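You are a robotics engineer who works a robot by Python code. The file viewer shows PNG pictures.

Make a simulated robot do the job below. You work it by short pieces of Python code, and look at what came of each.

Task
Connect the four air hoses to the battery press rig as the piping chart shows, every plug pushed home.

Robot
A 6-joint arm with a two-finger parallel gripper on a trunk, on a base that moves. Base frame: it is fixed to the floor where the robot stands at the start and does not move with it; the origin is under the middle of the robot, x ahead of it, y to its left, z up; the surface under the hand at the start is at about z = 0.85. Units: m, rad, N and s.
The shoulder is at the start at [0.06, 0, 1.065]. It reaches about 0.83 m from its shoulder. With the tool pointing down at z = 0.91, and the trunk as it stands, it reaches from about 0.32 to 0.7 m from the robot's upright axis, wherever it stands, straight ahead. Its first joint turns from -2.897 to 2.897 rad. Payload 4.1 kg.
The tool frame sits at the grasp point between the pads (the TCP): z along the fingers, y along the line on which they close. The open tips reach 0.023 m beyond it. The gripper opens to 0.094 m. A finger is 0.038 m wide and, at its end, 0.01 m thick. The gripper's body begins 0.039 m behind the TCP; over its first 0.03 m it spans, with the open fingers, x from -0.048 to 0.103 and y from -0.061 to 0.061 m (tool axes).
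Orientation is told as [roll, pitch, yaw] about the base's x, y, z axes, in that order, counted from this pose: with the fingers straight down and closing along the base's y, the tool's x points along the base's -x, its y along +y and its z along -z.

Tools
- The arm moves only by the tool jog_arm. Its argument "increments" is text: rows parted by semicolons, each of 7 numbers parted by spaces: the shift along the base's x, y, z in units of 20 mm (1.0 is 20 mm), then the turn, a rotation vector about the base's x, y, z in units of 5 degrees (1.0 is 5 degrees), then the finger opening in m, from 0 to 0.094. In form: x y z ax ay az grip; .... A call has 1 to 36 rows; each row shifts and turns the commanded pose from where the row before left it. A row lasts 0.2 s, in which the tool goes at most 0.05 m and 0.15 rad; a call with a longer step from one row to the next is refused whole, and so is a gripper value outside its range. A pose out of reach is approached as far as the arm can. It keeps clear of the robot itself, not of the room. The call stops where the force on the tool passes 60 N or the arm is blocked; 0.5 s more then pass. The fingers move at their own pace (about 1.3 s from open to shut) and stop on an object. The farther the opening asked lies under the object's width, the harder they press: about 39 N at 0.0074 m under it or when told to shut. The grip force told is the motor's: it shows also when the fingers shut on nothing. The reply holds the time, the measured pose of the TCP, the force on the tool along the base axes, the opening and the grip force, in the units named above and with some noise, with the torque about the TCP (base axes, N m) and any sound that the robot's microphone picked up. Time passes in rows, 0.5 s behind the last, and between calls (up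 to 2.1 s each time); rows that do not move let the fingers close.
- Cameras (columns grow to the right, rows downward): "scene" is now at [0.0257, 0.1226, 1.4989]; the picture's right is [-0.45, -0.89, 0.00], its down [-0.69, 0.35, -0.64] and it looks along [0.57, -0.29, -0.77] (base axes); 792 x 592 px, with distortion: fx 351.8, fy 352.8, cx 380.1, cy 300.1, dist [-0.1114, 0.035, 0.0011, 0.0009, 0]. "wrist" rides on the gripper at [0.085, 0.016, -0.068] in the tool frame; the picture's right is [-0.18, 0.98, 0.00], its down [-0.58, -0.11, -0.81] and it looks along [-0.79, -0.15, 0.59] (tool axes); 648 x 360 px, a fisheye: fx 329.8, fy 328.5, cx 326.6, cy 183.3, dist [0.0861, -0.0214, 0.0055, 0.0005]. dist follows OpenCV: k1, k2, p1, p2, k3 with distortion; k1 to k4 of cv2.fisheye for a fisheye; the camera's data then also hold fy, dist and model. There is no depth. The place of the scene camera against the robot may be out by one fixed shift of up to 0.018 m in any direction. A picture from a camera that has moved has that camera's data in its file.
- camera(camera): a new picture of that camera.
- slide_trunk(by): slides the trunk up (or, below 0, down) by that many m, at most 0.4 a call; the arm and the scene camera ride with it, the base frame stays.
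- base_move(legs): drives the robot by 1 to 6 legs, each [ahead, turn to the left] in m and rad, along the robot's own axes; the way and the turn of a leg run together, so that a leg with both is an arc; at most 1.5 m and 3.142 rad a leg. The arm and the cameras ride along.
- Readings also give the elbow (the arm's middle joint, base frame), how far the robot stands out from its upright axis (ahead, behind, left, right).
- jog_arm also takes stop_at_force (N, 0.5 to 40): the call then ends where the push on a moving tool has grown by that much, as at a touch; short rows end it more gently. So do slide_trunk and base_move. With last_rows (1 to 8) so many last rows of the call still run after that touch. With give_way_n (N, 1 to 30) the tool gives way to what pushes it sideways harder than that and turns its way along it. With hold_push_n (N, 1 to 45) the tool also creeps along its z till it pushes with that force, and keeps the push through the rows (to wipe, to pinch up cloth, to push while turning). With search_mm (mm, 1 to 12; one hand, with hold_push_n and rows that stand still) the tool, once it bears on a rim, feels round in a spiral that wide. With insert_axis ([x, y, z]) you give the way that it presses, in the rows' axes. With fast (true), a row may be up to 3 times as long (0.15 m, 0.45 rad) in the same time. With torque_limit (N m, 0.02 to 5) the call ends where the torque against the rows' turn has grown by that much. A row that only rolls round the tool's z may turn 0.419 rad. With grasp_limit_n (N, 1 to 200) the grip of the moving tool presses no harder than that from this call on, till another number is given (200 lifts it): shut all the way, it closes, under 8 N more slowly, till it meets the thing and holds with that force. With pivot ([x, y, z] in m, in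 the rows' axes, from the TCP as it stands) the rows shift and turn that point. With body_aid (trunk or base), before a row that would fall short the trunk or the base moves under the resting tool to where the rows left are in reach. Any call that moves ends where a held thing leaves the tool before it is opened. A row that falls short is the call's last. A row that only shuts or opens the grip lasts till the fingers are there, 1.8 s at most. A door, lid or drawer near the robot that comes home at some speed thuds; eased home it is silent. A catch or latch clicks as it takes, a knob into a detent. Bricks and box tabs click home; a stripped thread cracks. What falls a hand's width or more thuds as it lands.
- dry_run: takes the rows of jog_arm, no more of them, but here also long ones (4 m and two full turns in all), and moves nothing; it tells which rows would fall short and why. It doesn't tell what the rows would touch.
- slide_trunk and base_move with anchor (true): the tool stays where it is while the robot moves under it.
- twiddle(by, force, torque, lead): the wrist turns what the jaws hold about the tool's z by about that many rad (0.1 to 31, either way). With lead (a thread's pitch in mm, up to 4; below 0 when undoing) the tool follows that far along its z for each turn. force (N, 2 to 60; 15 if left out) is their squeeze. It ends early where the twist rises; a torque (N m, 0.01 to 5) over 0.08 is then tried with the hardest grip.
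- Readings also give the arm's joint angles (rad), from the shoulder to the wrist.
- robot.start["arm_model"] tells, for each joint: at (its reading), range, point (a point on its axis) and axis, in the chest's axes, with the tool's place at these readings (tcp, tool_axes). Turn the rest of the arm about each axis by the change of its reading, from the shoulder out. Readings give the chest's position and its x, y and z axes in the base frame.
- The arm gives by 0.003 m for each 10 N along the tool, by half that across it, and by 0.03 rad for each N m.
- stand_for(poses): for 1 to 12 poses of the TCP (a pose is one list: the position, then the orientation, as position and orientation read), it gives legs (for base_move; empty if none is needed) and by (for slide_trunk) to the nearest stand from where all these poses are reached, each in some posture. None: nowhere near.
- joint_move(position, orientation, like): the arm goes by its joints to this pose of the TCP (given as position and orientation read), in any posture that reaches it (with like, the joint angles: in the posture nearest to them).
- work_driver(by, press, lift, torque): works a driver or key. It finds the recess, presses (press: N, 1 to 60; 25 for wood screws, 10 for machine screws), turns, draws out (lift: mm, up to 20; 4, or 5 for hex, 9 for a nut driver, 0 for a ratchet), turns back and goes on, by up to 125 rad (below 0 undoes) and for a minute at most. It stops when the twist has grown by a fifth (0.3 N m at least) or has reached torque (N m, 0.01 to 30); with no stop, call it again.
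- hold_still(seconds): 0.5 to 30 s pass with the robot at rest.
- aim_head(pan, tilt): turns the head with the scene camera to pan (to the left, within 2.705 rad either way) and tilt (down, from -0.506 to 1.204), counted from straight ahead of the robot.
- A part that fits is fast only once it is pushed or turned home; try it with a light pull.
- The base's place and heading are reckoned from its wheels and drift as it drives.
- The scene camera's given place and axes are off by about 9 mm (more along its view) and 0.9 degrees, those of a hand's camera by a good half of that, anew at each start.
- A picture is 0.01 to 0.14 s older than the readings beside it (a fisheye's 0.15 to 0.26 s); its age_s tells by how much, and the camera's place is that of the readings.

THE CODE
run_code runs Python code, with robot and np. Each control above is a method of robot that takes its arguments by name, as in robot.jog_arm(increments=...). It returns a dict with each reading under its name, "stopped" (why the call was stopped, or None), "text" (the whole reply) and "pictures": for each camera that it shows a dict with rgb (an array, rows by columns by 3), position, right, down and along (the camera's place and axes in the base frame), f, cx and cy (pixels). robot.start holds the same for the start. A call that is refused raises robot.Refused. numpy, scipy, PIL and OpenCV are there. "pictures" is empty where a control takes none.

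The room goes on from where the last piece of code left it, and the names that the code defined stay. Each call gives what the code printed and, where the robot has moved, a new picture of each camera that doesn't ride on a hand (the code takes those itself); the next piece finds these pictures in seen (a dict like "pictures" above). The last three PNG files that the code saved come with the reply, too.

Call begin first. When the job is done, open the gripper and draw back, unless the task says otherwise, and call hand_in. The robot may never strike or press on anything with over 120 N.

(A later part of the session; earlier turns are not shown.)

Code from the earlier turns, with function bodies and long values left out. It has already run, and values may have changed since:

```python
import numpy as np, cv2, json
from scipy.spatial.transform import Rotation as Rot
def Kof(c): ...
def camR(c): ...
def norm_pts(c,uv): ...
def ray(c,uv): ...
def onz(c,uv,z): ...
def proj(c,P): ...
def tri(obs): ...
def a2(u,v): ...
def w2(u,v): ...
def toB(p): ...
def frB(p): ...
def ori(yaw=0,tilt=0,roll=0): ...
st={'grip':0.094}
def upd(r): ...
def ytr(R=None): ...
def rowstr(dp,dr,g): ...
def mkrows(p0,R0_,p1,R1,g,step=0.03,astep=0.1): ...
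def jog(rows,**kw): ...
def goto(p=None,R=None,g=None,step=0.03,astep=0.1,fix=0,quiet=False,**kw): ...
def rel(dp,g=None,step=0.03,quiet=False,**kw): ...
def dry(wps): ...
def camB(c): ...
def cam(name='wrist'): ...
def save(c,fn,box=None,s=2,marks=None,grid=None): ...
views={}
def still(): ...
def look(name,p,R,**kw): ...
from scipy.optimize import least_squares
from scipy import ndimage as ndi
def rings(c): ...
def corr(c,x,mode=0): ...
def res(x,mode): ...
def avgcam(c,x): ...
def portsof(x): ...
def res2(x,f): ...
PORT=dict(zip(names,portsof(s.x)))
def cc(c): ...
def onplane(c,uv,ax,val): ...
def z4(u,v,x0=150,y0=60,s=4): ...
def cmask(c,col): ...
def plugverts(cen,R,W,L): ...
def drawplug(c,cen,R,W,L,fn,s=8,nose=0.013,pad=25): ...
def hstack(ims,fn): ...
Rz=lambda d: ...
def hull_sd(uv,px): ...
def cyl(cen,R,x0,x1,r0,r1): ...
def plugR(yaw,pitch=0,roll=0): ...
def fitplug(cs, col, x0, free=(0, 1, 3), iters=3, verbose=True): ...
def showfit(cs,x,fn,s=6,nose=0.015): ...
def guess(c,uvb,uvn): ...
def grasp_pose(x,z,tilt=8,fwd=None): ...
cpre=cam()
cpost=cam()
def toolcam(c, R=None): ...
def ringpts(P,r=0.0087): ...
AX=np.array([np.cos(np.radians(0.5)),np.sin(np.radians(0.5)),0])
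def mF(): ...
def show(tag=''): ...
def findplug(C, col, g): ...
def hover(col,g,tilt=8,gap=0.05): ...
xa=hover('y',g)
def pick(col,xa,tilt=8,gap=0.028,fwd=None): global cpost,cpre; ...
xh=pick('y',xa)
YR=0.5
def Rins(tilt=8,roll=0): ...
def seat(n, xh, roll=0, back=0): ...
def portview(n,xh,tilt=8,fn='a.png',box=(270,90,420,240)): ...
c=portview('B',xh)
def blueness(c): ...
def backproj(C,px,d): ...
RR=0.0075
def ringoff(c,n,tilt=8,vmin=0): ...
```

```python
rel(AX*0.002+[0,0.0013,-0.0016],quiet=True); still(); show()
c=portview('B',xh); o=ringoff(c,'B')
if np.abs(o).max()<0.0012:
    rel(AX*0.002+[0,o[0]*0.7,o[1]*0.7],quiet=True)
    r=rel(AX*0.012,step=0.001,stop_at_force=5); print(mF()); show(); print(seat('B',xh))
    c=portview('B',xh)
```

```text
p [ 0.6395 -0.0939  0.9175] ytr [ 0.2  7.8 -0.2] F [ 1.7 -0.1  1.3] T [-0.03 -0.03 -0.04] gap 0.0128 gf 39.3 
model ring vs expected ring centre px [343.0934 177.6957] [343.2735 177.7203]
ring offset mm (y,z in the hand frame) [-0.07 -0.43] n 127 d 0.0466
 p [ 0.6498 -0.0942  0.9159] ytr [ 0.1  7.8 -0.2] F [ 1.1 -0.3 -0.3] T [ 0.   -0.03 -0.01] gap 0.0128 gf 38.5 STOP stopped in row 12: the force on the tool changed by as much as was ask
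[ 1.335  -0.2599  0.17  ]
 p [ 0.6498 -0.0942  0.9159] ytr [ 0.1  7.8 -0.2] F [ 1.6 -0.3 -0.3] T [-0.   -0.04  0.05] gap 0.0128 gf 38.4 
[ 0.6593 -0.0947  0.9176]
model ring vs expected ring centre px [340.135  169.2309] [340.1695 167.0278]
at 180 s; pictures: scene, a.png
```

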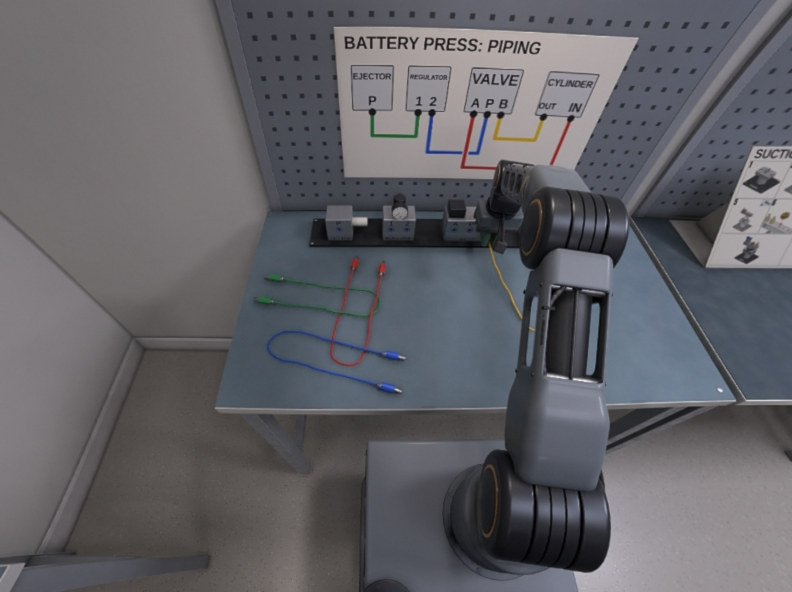

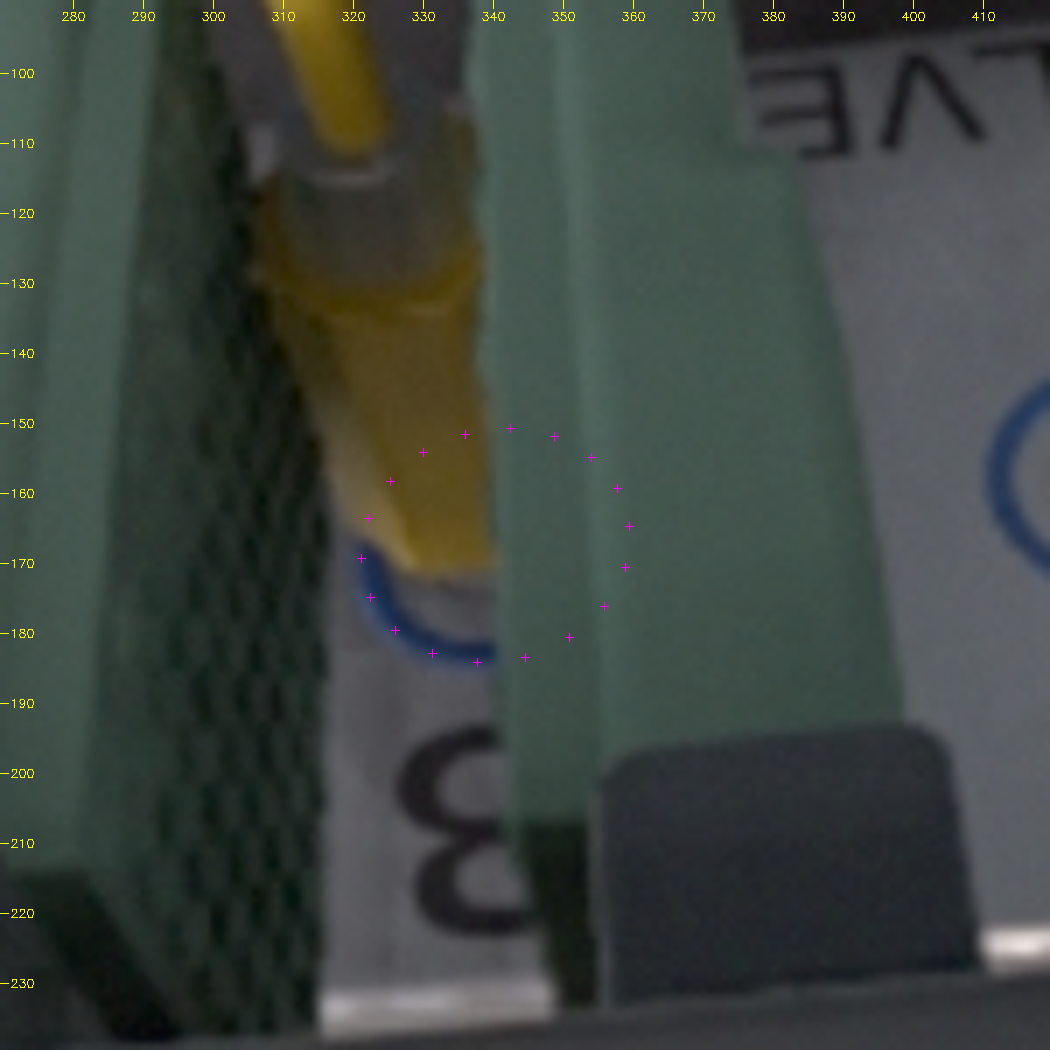

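```python
def home(n,xh,tilt=8,roll=0):
    left=(seat(n,xh,roll)-st['p'])@AX; print('left',left)
    r=rel(AX*(left+0.005),step=0.0007,stop_at_force=20); F=mF(); print('F',F,'left',(seat(n,xh,roll)-st['p'])@AX)
    return portview(n,xh,tilt)
c=home('B',xh)
```

```text
left 0.009551640448516651
 p [ 0.6599 -0.093   0.917 ] ytr [ 0.1  6.9 -0.2] F [-16.3  -1.    0.9] T [-0.03  0.18 -0.03] gap 0.0128 gf 39.1 
   >> heard: snap
F [-16.0606  -2.0947   1.85  ] left -0.0006071853006895792
model ring vs expected ring centre px [333.6343 156.7989] [336.6876 155.0761]
at 185 s; pictures: scene, a.png
```

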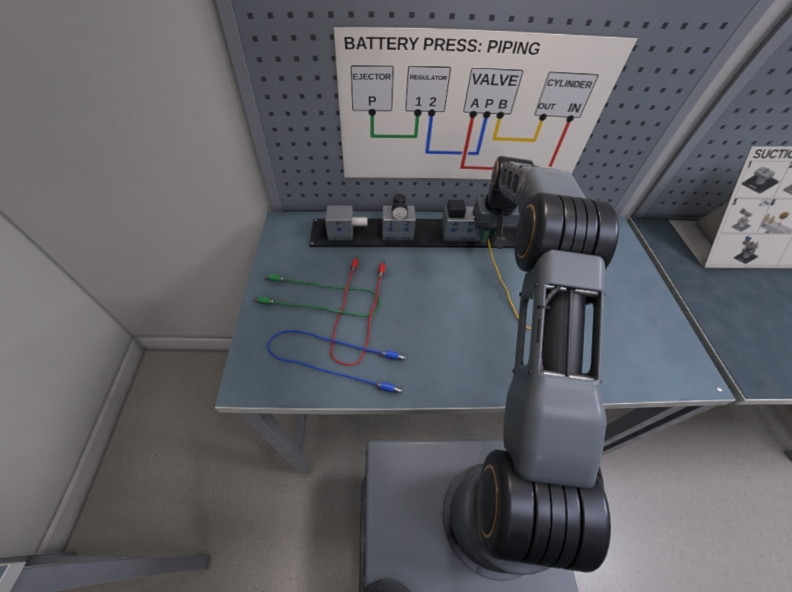

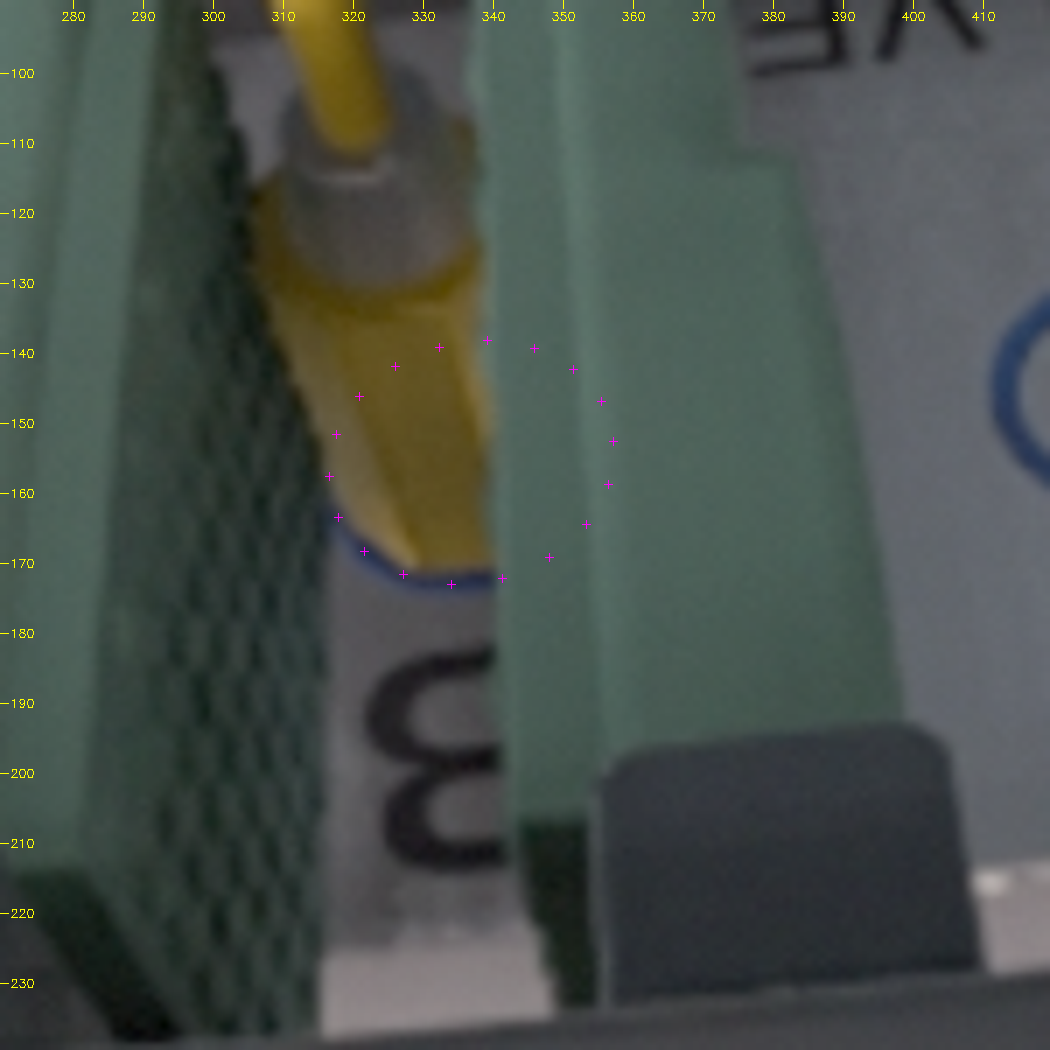

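```python
def test_release(gap=0.024,roll=0,extra=None):
    p0=st['p'].copy()
    for i in range(10):
        F=mF(); f=F@AX
        if f>2.8: break
        rel(-AX*np.clip((3.8-f)/3300,0.0006,0.004),step=0.0006,quiet=True)
        if (p0-st['p'])@AX>0.002: print('PLUG MOVED OUT',st['p']-p0); return False
    print('pull',F,'moved',st['p']-p0)
    rel(AX*0.0015,step=0.0006,quiet=True); print('eased',mF())
    rel([0,0,0],g=gap)
    up=Rot.from_euler('x',roll,degrees=True).apply([0,0,1.])
    rel(-AX*0.006+up*0.004,quiet=True,step=0.005); rel(-AX*0.025+up*0.04,step=0.01)
    return True
if test_release():
    goto([0.45,0.05,1.0],ori(-45,0),quiet=True,g=0.094)
    c=look('bx',[0.38,0.20,0.99],ori(-95,-5)); save(c,'a.png',grid=50)
    c=look('bx2',[0.42,0.30,0.99],ori(-60,-15)); save(c,'b.png',grid=50)
```

```text
pull [ 2.877  -3.8792  1.3   ] moved [-0.0003 -0.0001 -0.0005]
eased [ 0.6185 -2.3735  0.79  ]
 p [ 0.6617 -0.0931  0.9169] ytr [0.2 7.7 0.1] F [ 0.1  0.  -0.3] T [ 0.03  0.02 -0.01] gap 0.0239 gf 0.2 
 p [ 0.629  -0.0925  0.9611] ytr [0.3 7.7 0.1] F [ 1.1  1.4 -0.4] T [-0.04 -0.    0.  ] gap 0.0239 gf 0.0 
bx p [0.3794 0.2001 0.9891] ytr [-95.1  -4.8   0.3] F [-0.4 -0.  -0.3] T [ 0.   -0.03 -0.01] gap 0.0934 gf 0.1 
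bx2 p [0.4199 0.2992 0.99  ] ytr [-60.1 -15.1  -0.2] F [0.1 0.6 0.3] T [ 0.03 -0.01 -0.02] gap 0.0934 gf 0.1
at 201 s; pictures: scene, a.png, b.png
```

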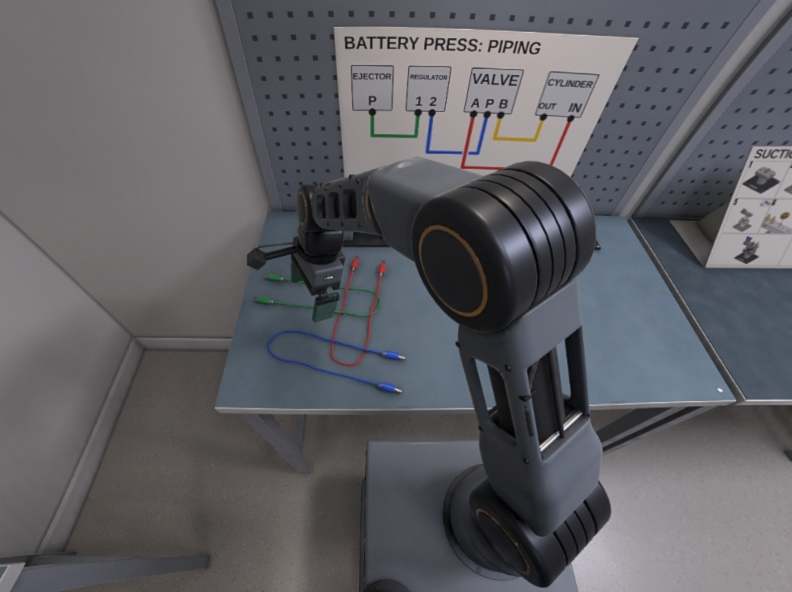

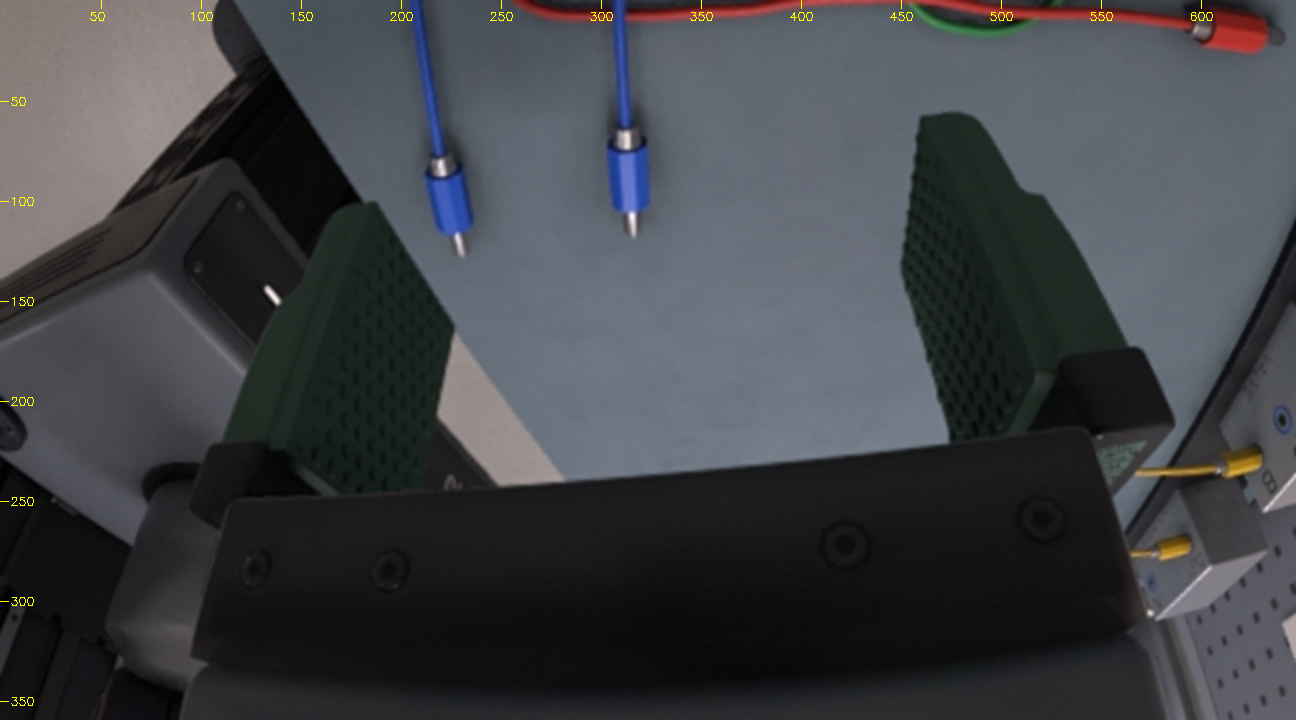

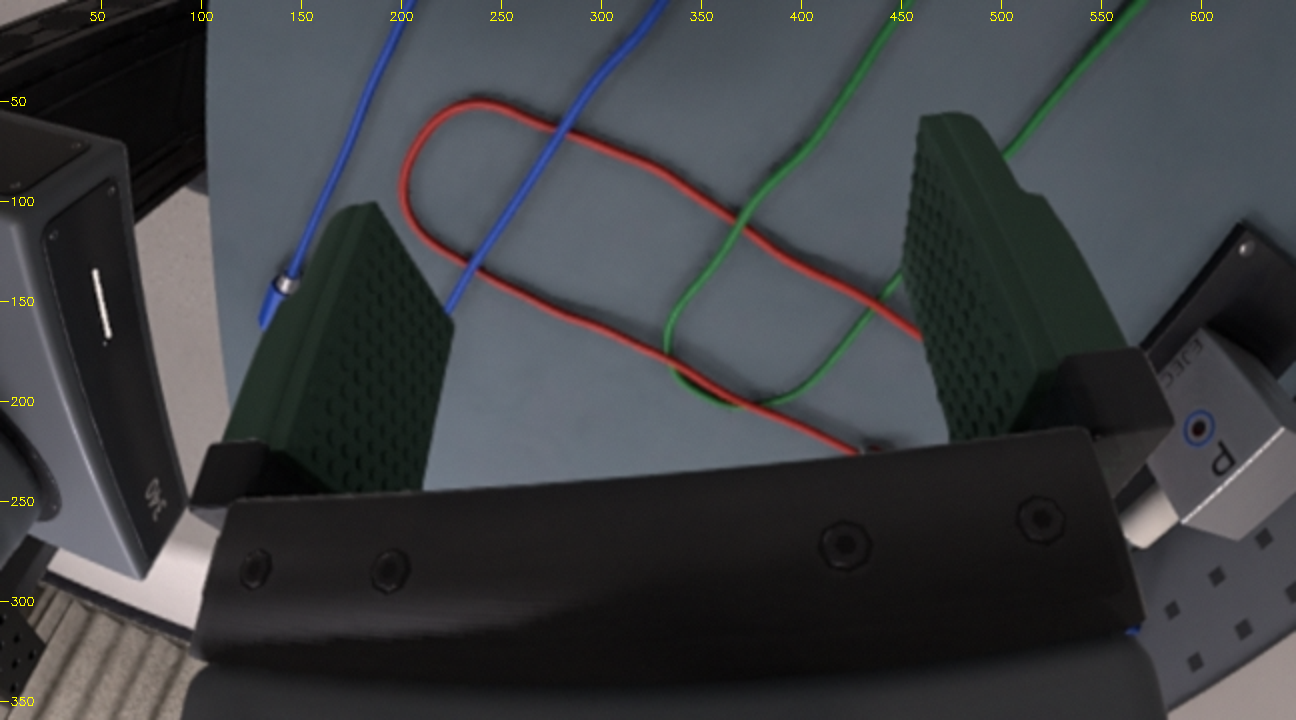

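```python
C=cc(views['bx'])
gb1=fitplug([C],'b',guess(C,(314,85),(316,114)),free=(0,1,3)); gb2=fitplug([C],'b',guess(C,(224,99),(230,124)),free=(0,1,3))
print(dry([grasp_pose(gb1,0.95),grasp_pose(gb1,0.875)]),dry([grasp_pose(gb2,0.95),grasp_pose(gb2,0.875)]))
goto(*grasp_pose(gb1,0.96),quiet=True,g=0.05)
xa=hover('b',gb1)
```

```text
fit [ 355.44  148.37  857.3  -103.26    0.      0.     14.     26.  ] rms 0.117
fit [ 285.94  158.03  857.3  -107.06    0.      0.     14.     26.  ] rms 0.075
every row is in reach every row is in reach
hv p [0.3614 0.1685 0.9185] ytr [-103.1    8.    -0.1] F [ 1.  -0.2 -0.7] T [-0.02  0.02 -0.03] gap 0.0506 gf 0.0 
fit [ 354.41  147.73  857.3  -103.95    0.     28.38   14.     26.  ] rms 0.181
at 205 s; pictures: scene, b.png, a.png
```

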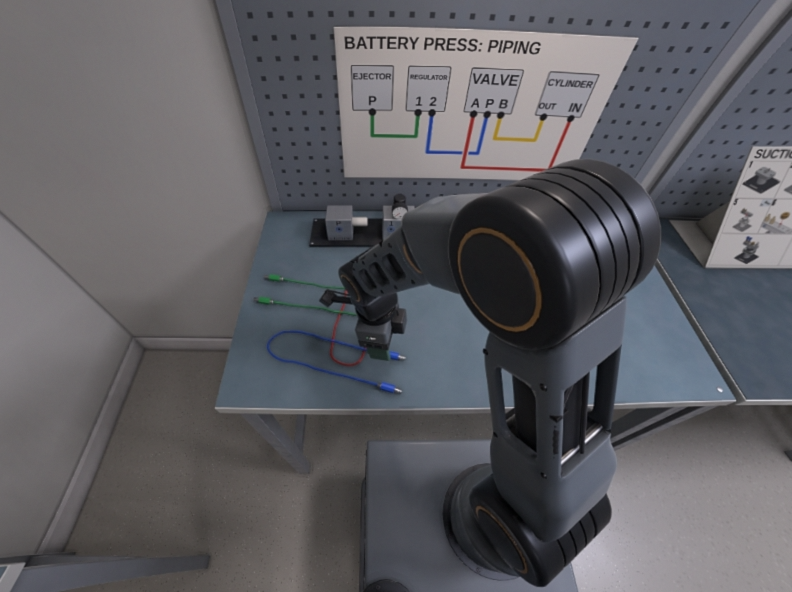

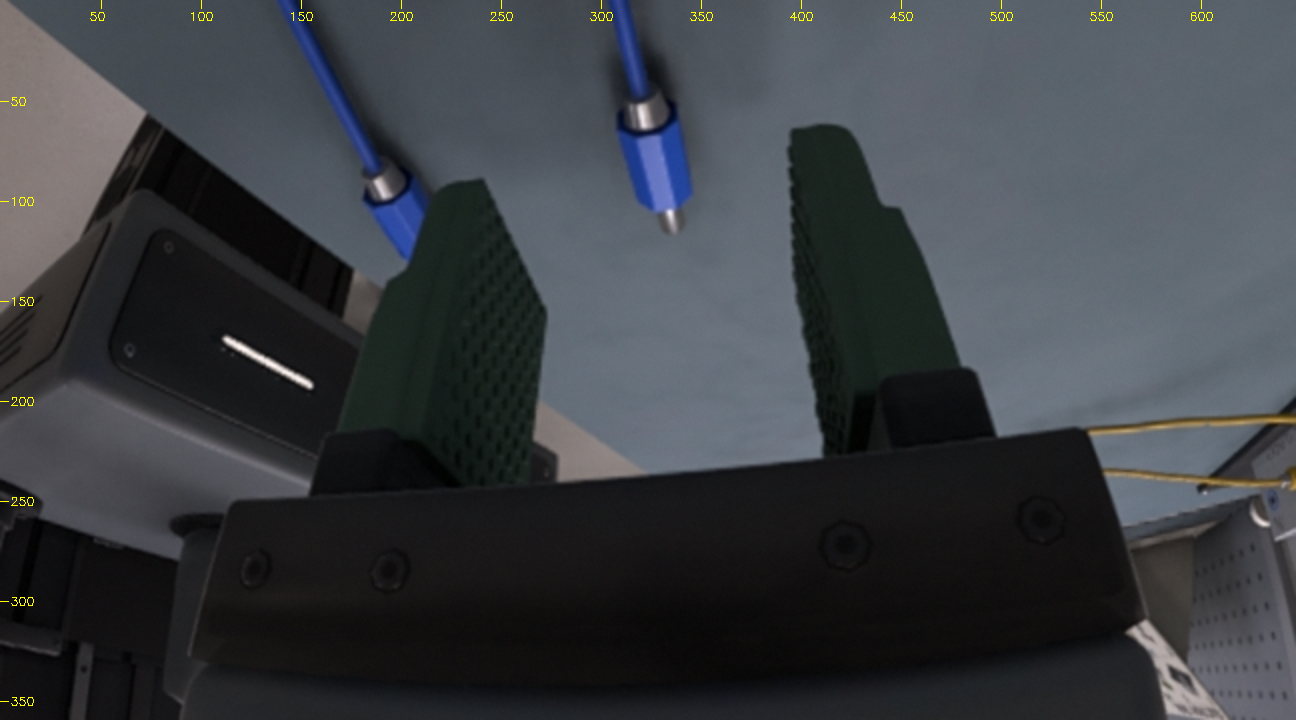

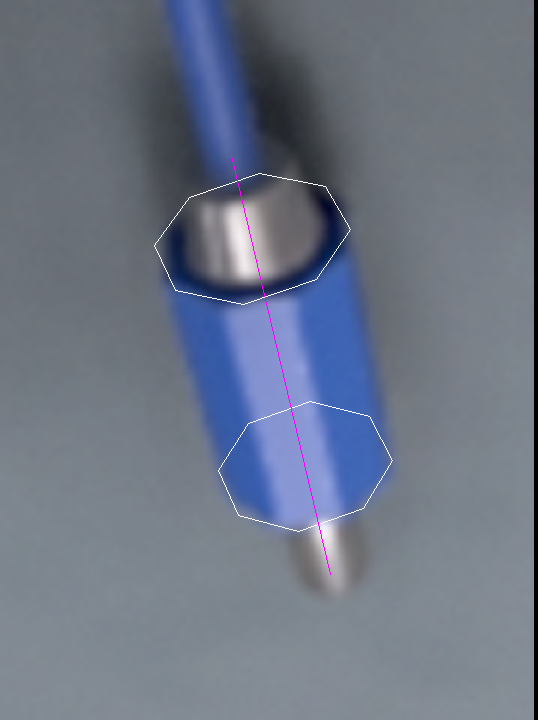

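```python
_cm=cmask
def cmask(c,col):
    s=_cm(c,col); return np.minimum(s,{'b':0.17,'g':0.3,'r':0.35,'y':0.35}[col])
def findplug(C,col,g):
    m=(cmask(C,col)>{'b':0.10,'g':0.2,'r':0.17,'y':0.17}[col]).astype(np.uint8); dt=cv2.distanceTransform(m,cv2.DIST_L2,5)
    u=proj(C,np.array(g[:3])/1000)[0]; Y,X=np.mgrid[:360,:648]; near=np.hypot(X-u[0],Y-u[1])<45
    d=dt*near; k=d>0.6*d.max(); lab,n=ndi.label(k); k=lab==lab.ravel()[d.argmax()]
    q=onz(C,(X[k].mean(),Y[k].mean()),0.858); g=np.array(g,float); g[:2]=q[:2]*1000; return g
xa[5]=0; C=cc(views['hv']); xa=fitplug([C],'b',xa,free=(0,1,3,5))
C=cc(views['bx']); print([onz(C,u,0.852) for u in((275,6),(310,9),(345,7))])
p_,R_=grasp_pose(xa,0.876); print([p_+R_@np.array([0.019,s*0.024,0.023]) for s in(-1,1)])
```

```text
fit [ 354.42  147.18  857.3  -103.18    0.     10.48   14.     26.  ] rms 0.119
[array([0.3483, 0.2119, 0.852 ]), array([0.3692, 0.2033, 0.852 ]), array([0.3912, 0.1986, 0.852 ])]
[array([0.3379, 0.182 , 0.8506]), array([0.3847, 0.171 , 0.8506])]
at 205 s; pictures: none, as the robot has not moved
```

```python
xh=pick('b',xa)
```

```text
low p [0.3577 0.161  0.8879] ytr [-103.1    8.1   -0.2] F [ 1.2 -0.2  0. ] T [ 0.02 -0.02  0.02] gap 0.0344 gf 0.0 
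fit [ 354.25  146.62  857.3  -103.13    0.      7.58   14.     26.  ] rms 0.121
 p [0.3561 0.1618 0.8757] ytr [-103.2    8.     0.2] F [-0.3  0.2 -0.5] T [0.03 0.   0.02] gap 0.0285 gf 0.0 STOP stopped in row 10: the force on the tool changed by as much as was ask
 p [0.3571 0.1605 0.8754] ytr [-103.2    8.     0.2] F [ 0.2 -0.2 -0.1] T [0.01 0.   0.  ] gap 0.0129 gf 38.3 
fit [ 14.88   1.72 -18.4   -0.12   0.     5.59  14.    26.  ] rms 0.120
at 213 s; pictures: scene, a.png
```

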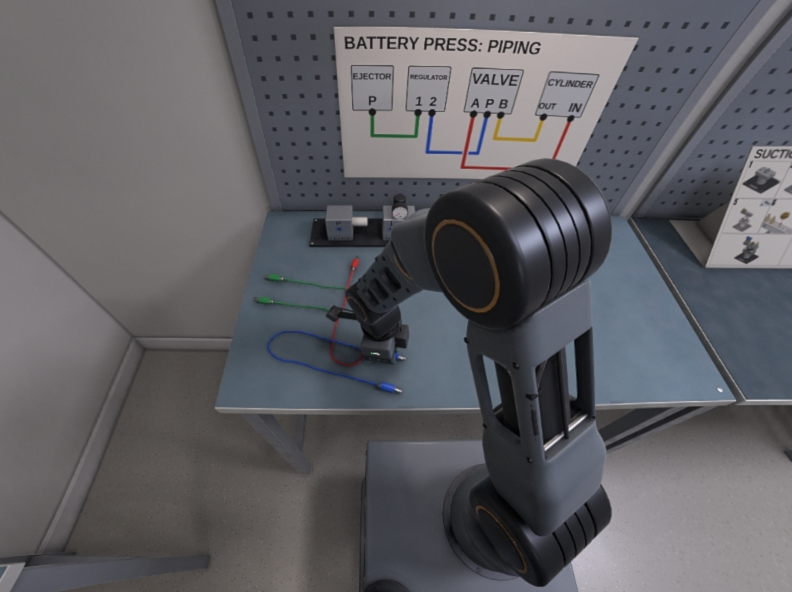

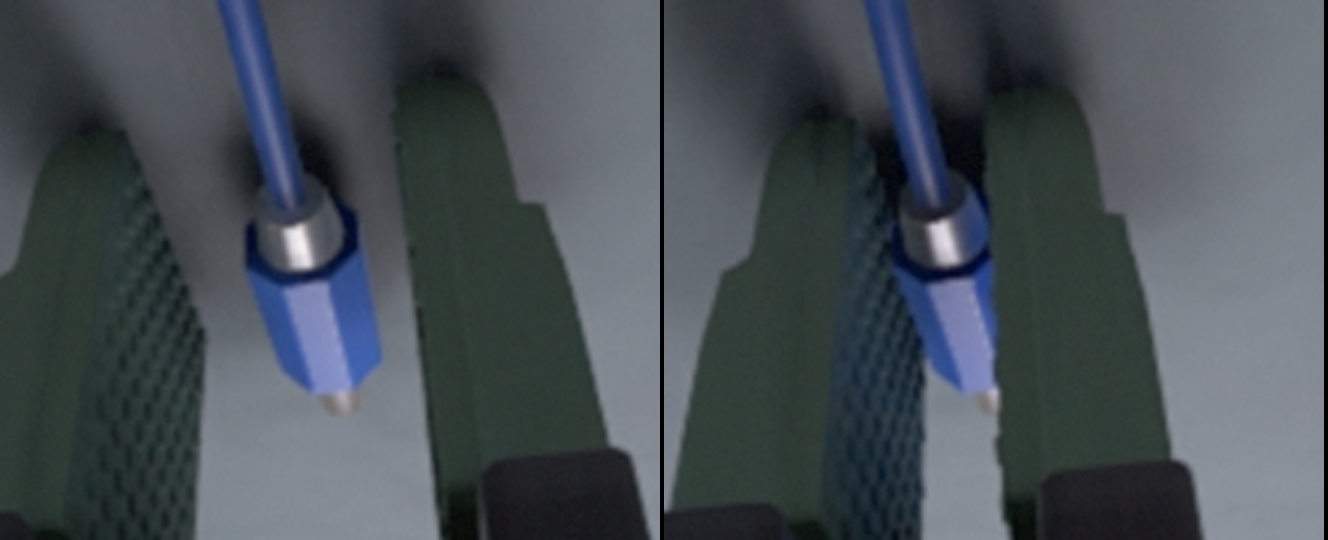

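```python
xh[0]=13.5
def ringoff(c,n,tilt=8,vmin=0):
    T=toolcam(c,ori(0,tilt)); d=(PORT[n]-st['p'])@AX; b=blueness(c)
    m=b>0.33; m[:vmin]=False; ys,xs=np.nonzero(m); Q=backproj(T,np.c_[xs,ys],d)[:,1:]; w=b[ys,xs]-0.25
    e=np.array([0.0005,-0.0183]); k=np.linalg.norm(Q-e,axis=1)<0.0125; Q=Q[k];w=w[k]
    s=least_squares(lambda z:np.r_[np.sqrt(w)*(np.linalg.norm(Q-e-z/1000,axis=1)-RR)*1000,0.05*z],[0,0],loss='soft_l1')
    o=(st['R']@ori(0,tilt).T)@np.r_[0,s.x/1000]
    print('ring offset mm (hand y,z)',s.x.round(2),'n',k.sum(),'d',round(d,4),'kinematic',((seat(n,xh,ROLL)-st['p'])*1000).round(1)); return o
ROLL=18
print(dry([([0.40,0.05,0.93],ori(-70,8)),([0.52,0.06,0.93],ori(-20,8)),(seat('2',xh,ROLL,0.06),Rins(8,ROLL)),(seat('2',xh,ROLL,-0.008),Rins(8,ROLL))]))
rel([0,0,0.05],step=0.012,quiet=True)
goto([0.40,0.05,0.93],ori(-70,8),step=0.015,astep=0.08)
goto([0.52,0.06,0.93],ori(-20,8),step=0.015,astep=0.08)
goto(seat('2',xh,ROLL,0.06),Rins(8,ROLL),step=0.015,astep=0.08)
goto(seat('2',xh,ROLL,0.022),Rins(8,ROLL),step=0.005,stop_at_force=5); still(); show()
c=portview('2',xh); o=ringoff(c,'2',vmin=175)
```

```text
every row is in reach
 p [0.398  0.0525 0.9314] ytr [-70.2   8.4  -0.2] F [ 0.3  0.4 -0.1] T [-0.01 -0.01 -0.02] gap 0.0129 gf 39.3 
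 p [0.5193 0.0594 0.9294] ytr [-20.1   7.8   0.2] F [ 0.2 -0.6 -0.4] T [ 0.   -0.01  0.01] gap 0.0129 gf 39.4 
 p [0.5991 0.0995 0.9151] ytr [-1.6  7.8 17.9] F [0.2 0.1 0.3] T [ 0.02  0.02 -0.02] gap 0.0129 gf 38.8 
 p [0.6382 0.1007 0.9176] ytr [-2.1  7.6 18.2] F [ 0.1  0.4 -0.1] T [ 0.04 -0.02 -0.01] gap 0.0129 gf 39.0 
 p [0.6382 0.1008 0.9175] ytr [-2.1  7.6 18.2] F [ 1.  -0.2  0.1] T [ 0.01  0.03 -0.01] gap 0.0129 gf 39.1 
model ring vs expected ring centre px [341.8242 176.0799] [343.1574 177.3198]
ring offset mm (hand y,z) [-0.89 -0.38] n 130 d 0.0462 kinematic [20.1 -1.  -0.9]
at 224 s; pictures: scene, a.png
```

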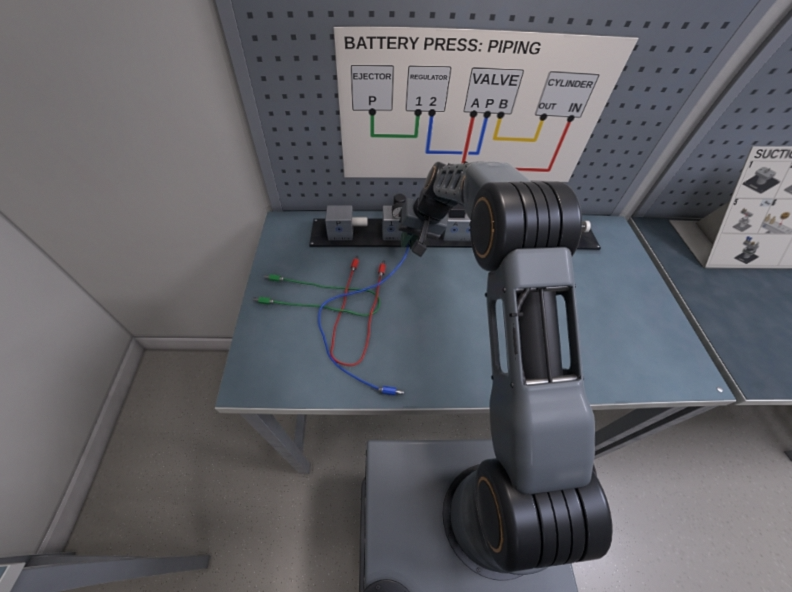

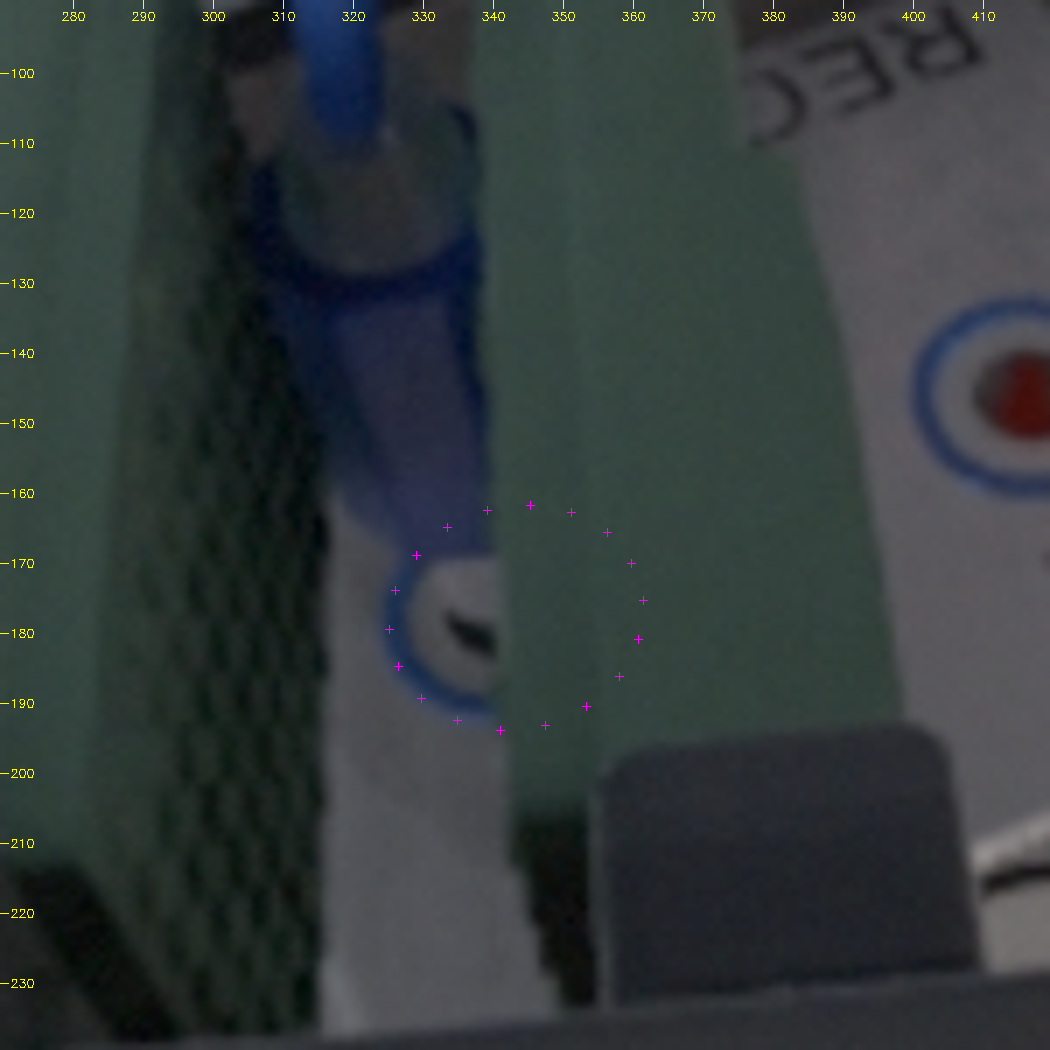

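```python
def enter(n,xh,o,vmin=0):
    rel(AX*0.0015+o,quiet=True); still()
    c=portview(n,xh); o=ringoff(c,n,vmin=vmin)
    if np.abs(o).max()>0.0012: print('still off'); return False
    rel(AX*0.001+o*0.7,quiet=True)
    left=(seat(n,xh,ROLL)-st['p'])@AX
    r=rel(AX*(left-0.005),step=0.001,stop_at_force=5); F=mF(); left=(seat(n,xh,ROLL)-st['p'])@AX
    print('F',F,'left',left); portview(n,xh)
    return left<0.0122 and np.linalg.norm(F[1:])<4
ok=enter('2',xh,o,175); print(ok)
```

```text
model ring vs expected ring centre px [345.3914 175.1461] [342.8839 176.3761]
ring offset mm (hand y,z) [-0.2  -0.77] n 115 d 0.0452 kinematic [19.1  1.3  0.1]
 p [0.6502 0.1    0.9154] ytr [-2.1  7.6 18.2] F [-1.   0.1 -1.8] T [-0.    0.04  0.01] gap 0.0129 gf 39.4 STOP stopped in row 14: the force on the tool changed by as much as was ask
F [ 0.089   1.3353 -1.74  ] left 0.008034529469235805
model ring vs expected ring centre px [339.7603 166.0979] [339.4433 164.5315]
True
at 229 s; pictures: scene, a.png
```

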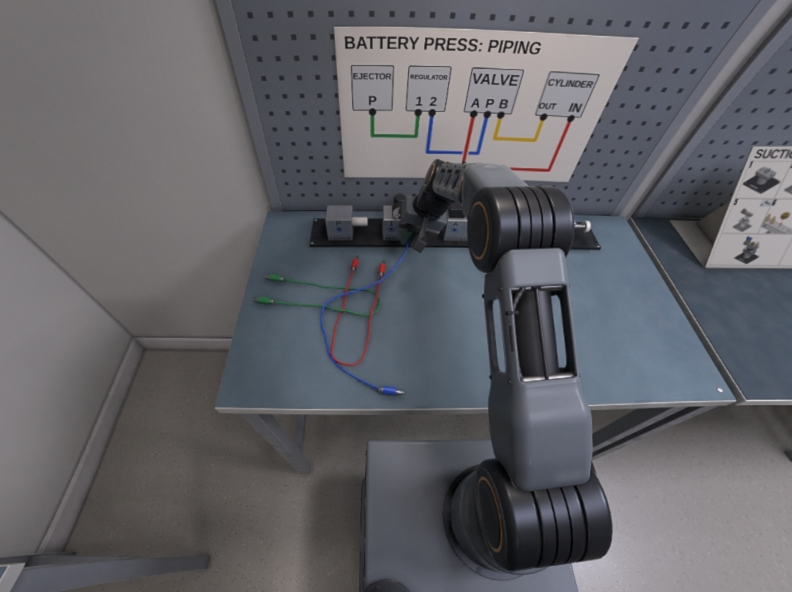

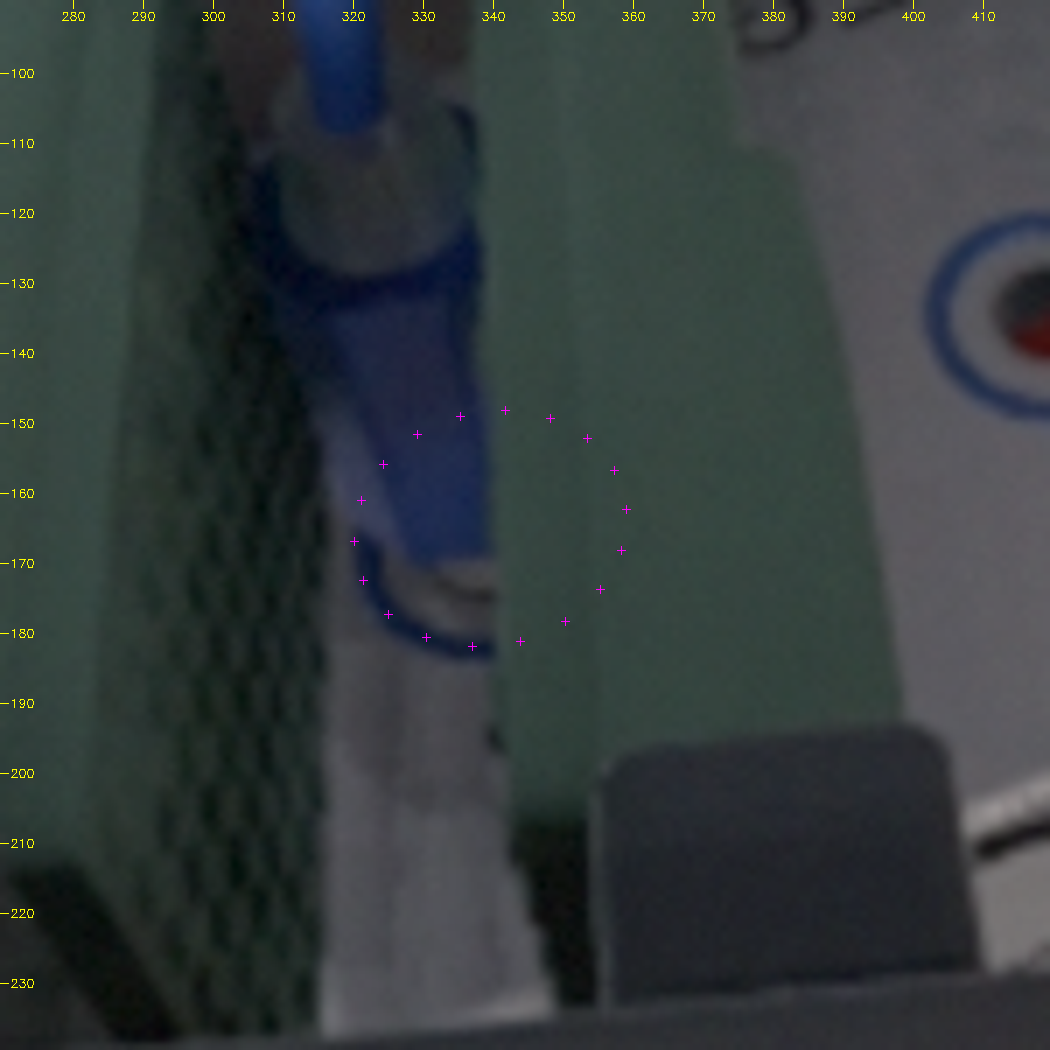

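```python
xh[0]=14.3
c=home('2',xh,roll=ROLL); save(c,'b.png')
```

```text
left 0.007234529469235737
 p [0.6559 0.1007 0.9151] ytr [-1.8  6.6 18.2] F [-15.6  -0.7  -1.1] T [-0.02  0.28  0.1 ] gap 0.0129 gf 39.1 
F [-14.6126   0.0036  -0.84  ] left 0.0016210729714756175
model ring vs expected ring centre px [338.0944 160.2933] [337.5216 157.9348]
at 233 s; pictures: scene, a.png, b.png
```

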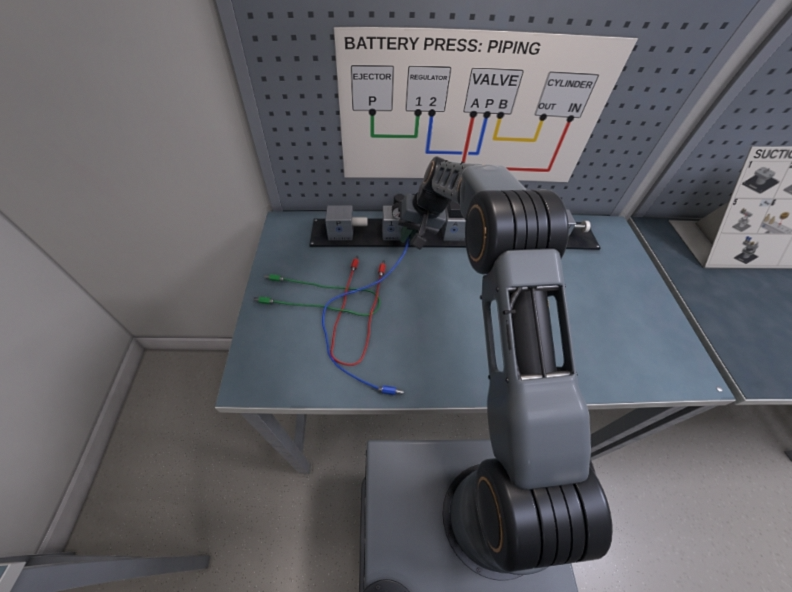

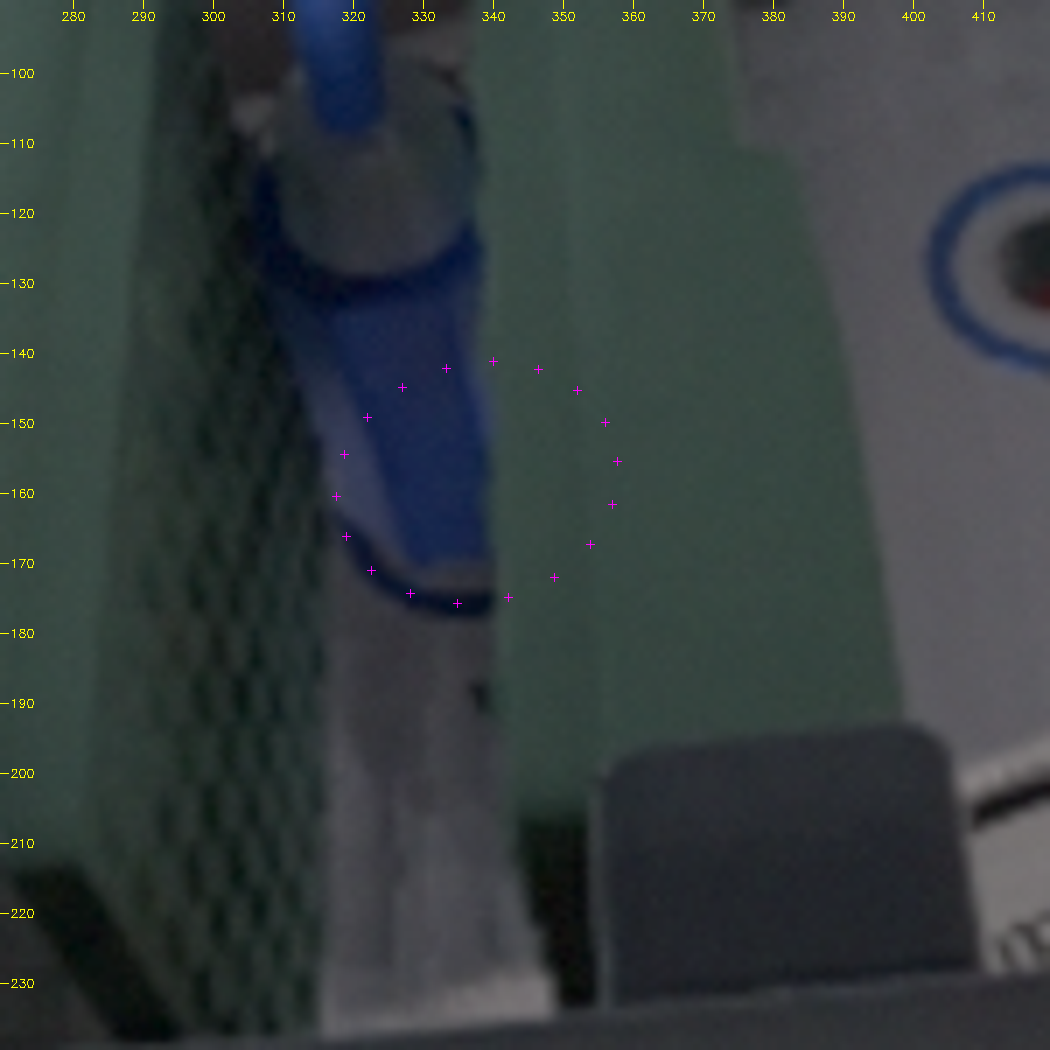

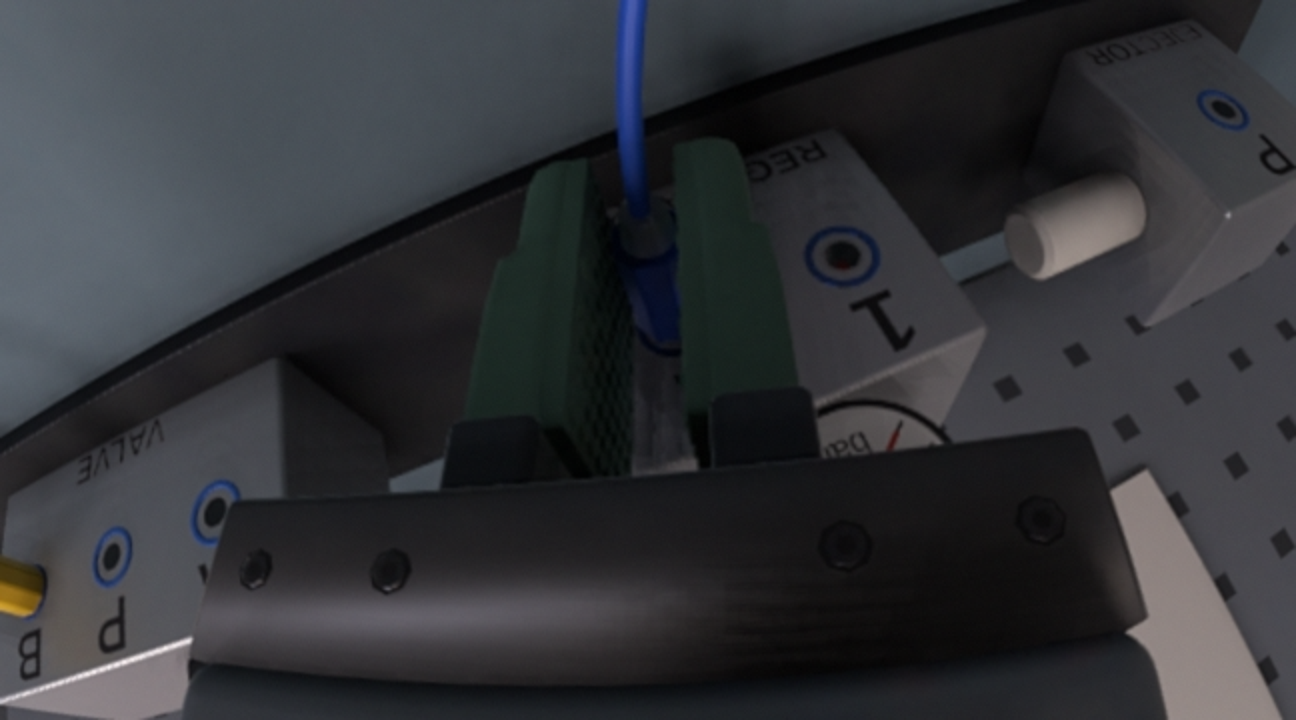

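```python
def pushmore(n,xh,maxF=26,steps=4):
    for i in range(steps):
        r=rel(AX*0.002,step=0.0007); F=mF(); print('F',F,'left',(seat(n,xh,ROLL)-st['p'])@AX)
        if 'snap' in r['text'] or 'snap' in st['r']['text'] or -F@AX>maxF: break
    return portview(n,xh)
c=pushmore('2',xh)
```

```text
p [0.659  0.0998 0.9146] ytr [-1.8  6.6 18.1] F [-12.   -0.4  -1. ] T [0.02 0.29 0.09] gap 0.0129 gf 38.7 
   >> heard: snap
F [-11.5742  -0.0158  -0.87  ] left -0.0014712549370035958
model ring vs expected ring centre px [338.1986 157.8227] [336.405  154.1079]
at 235 s; pictures: scene, a.png
```

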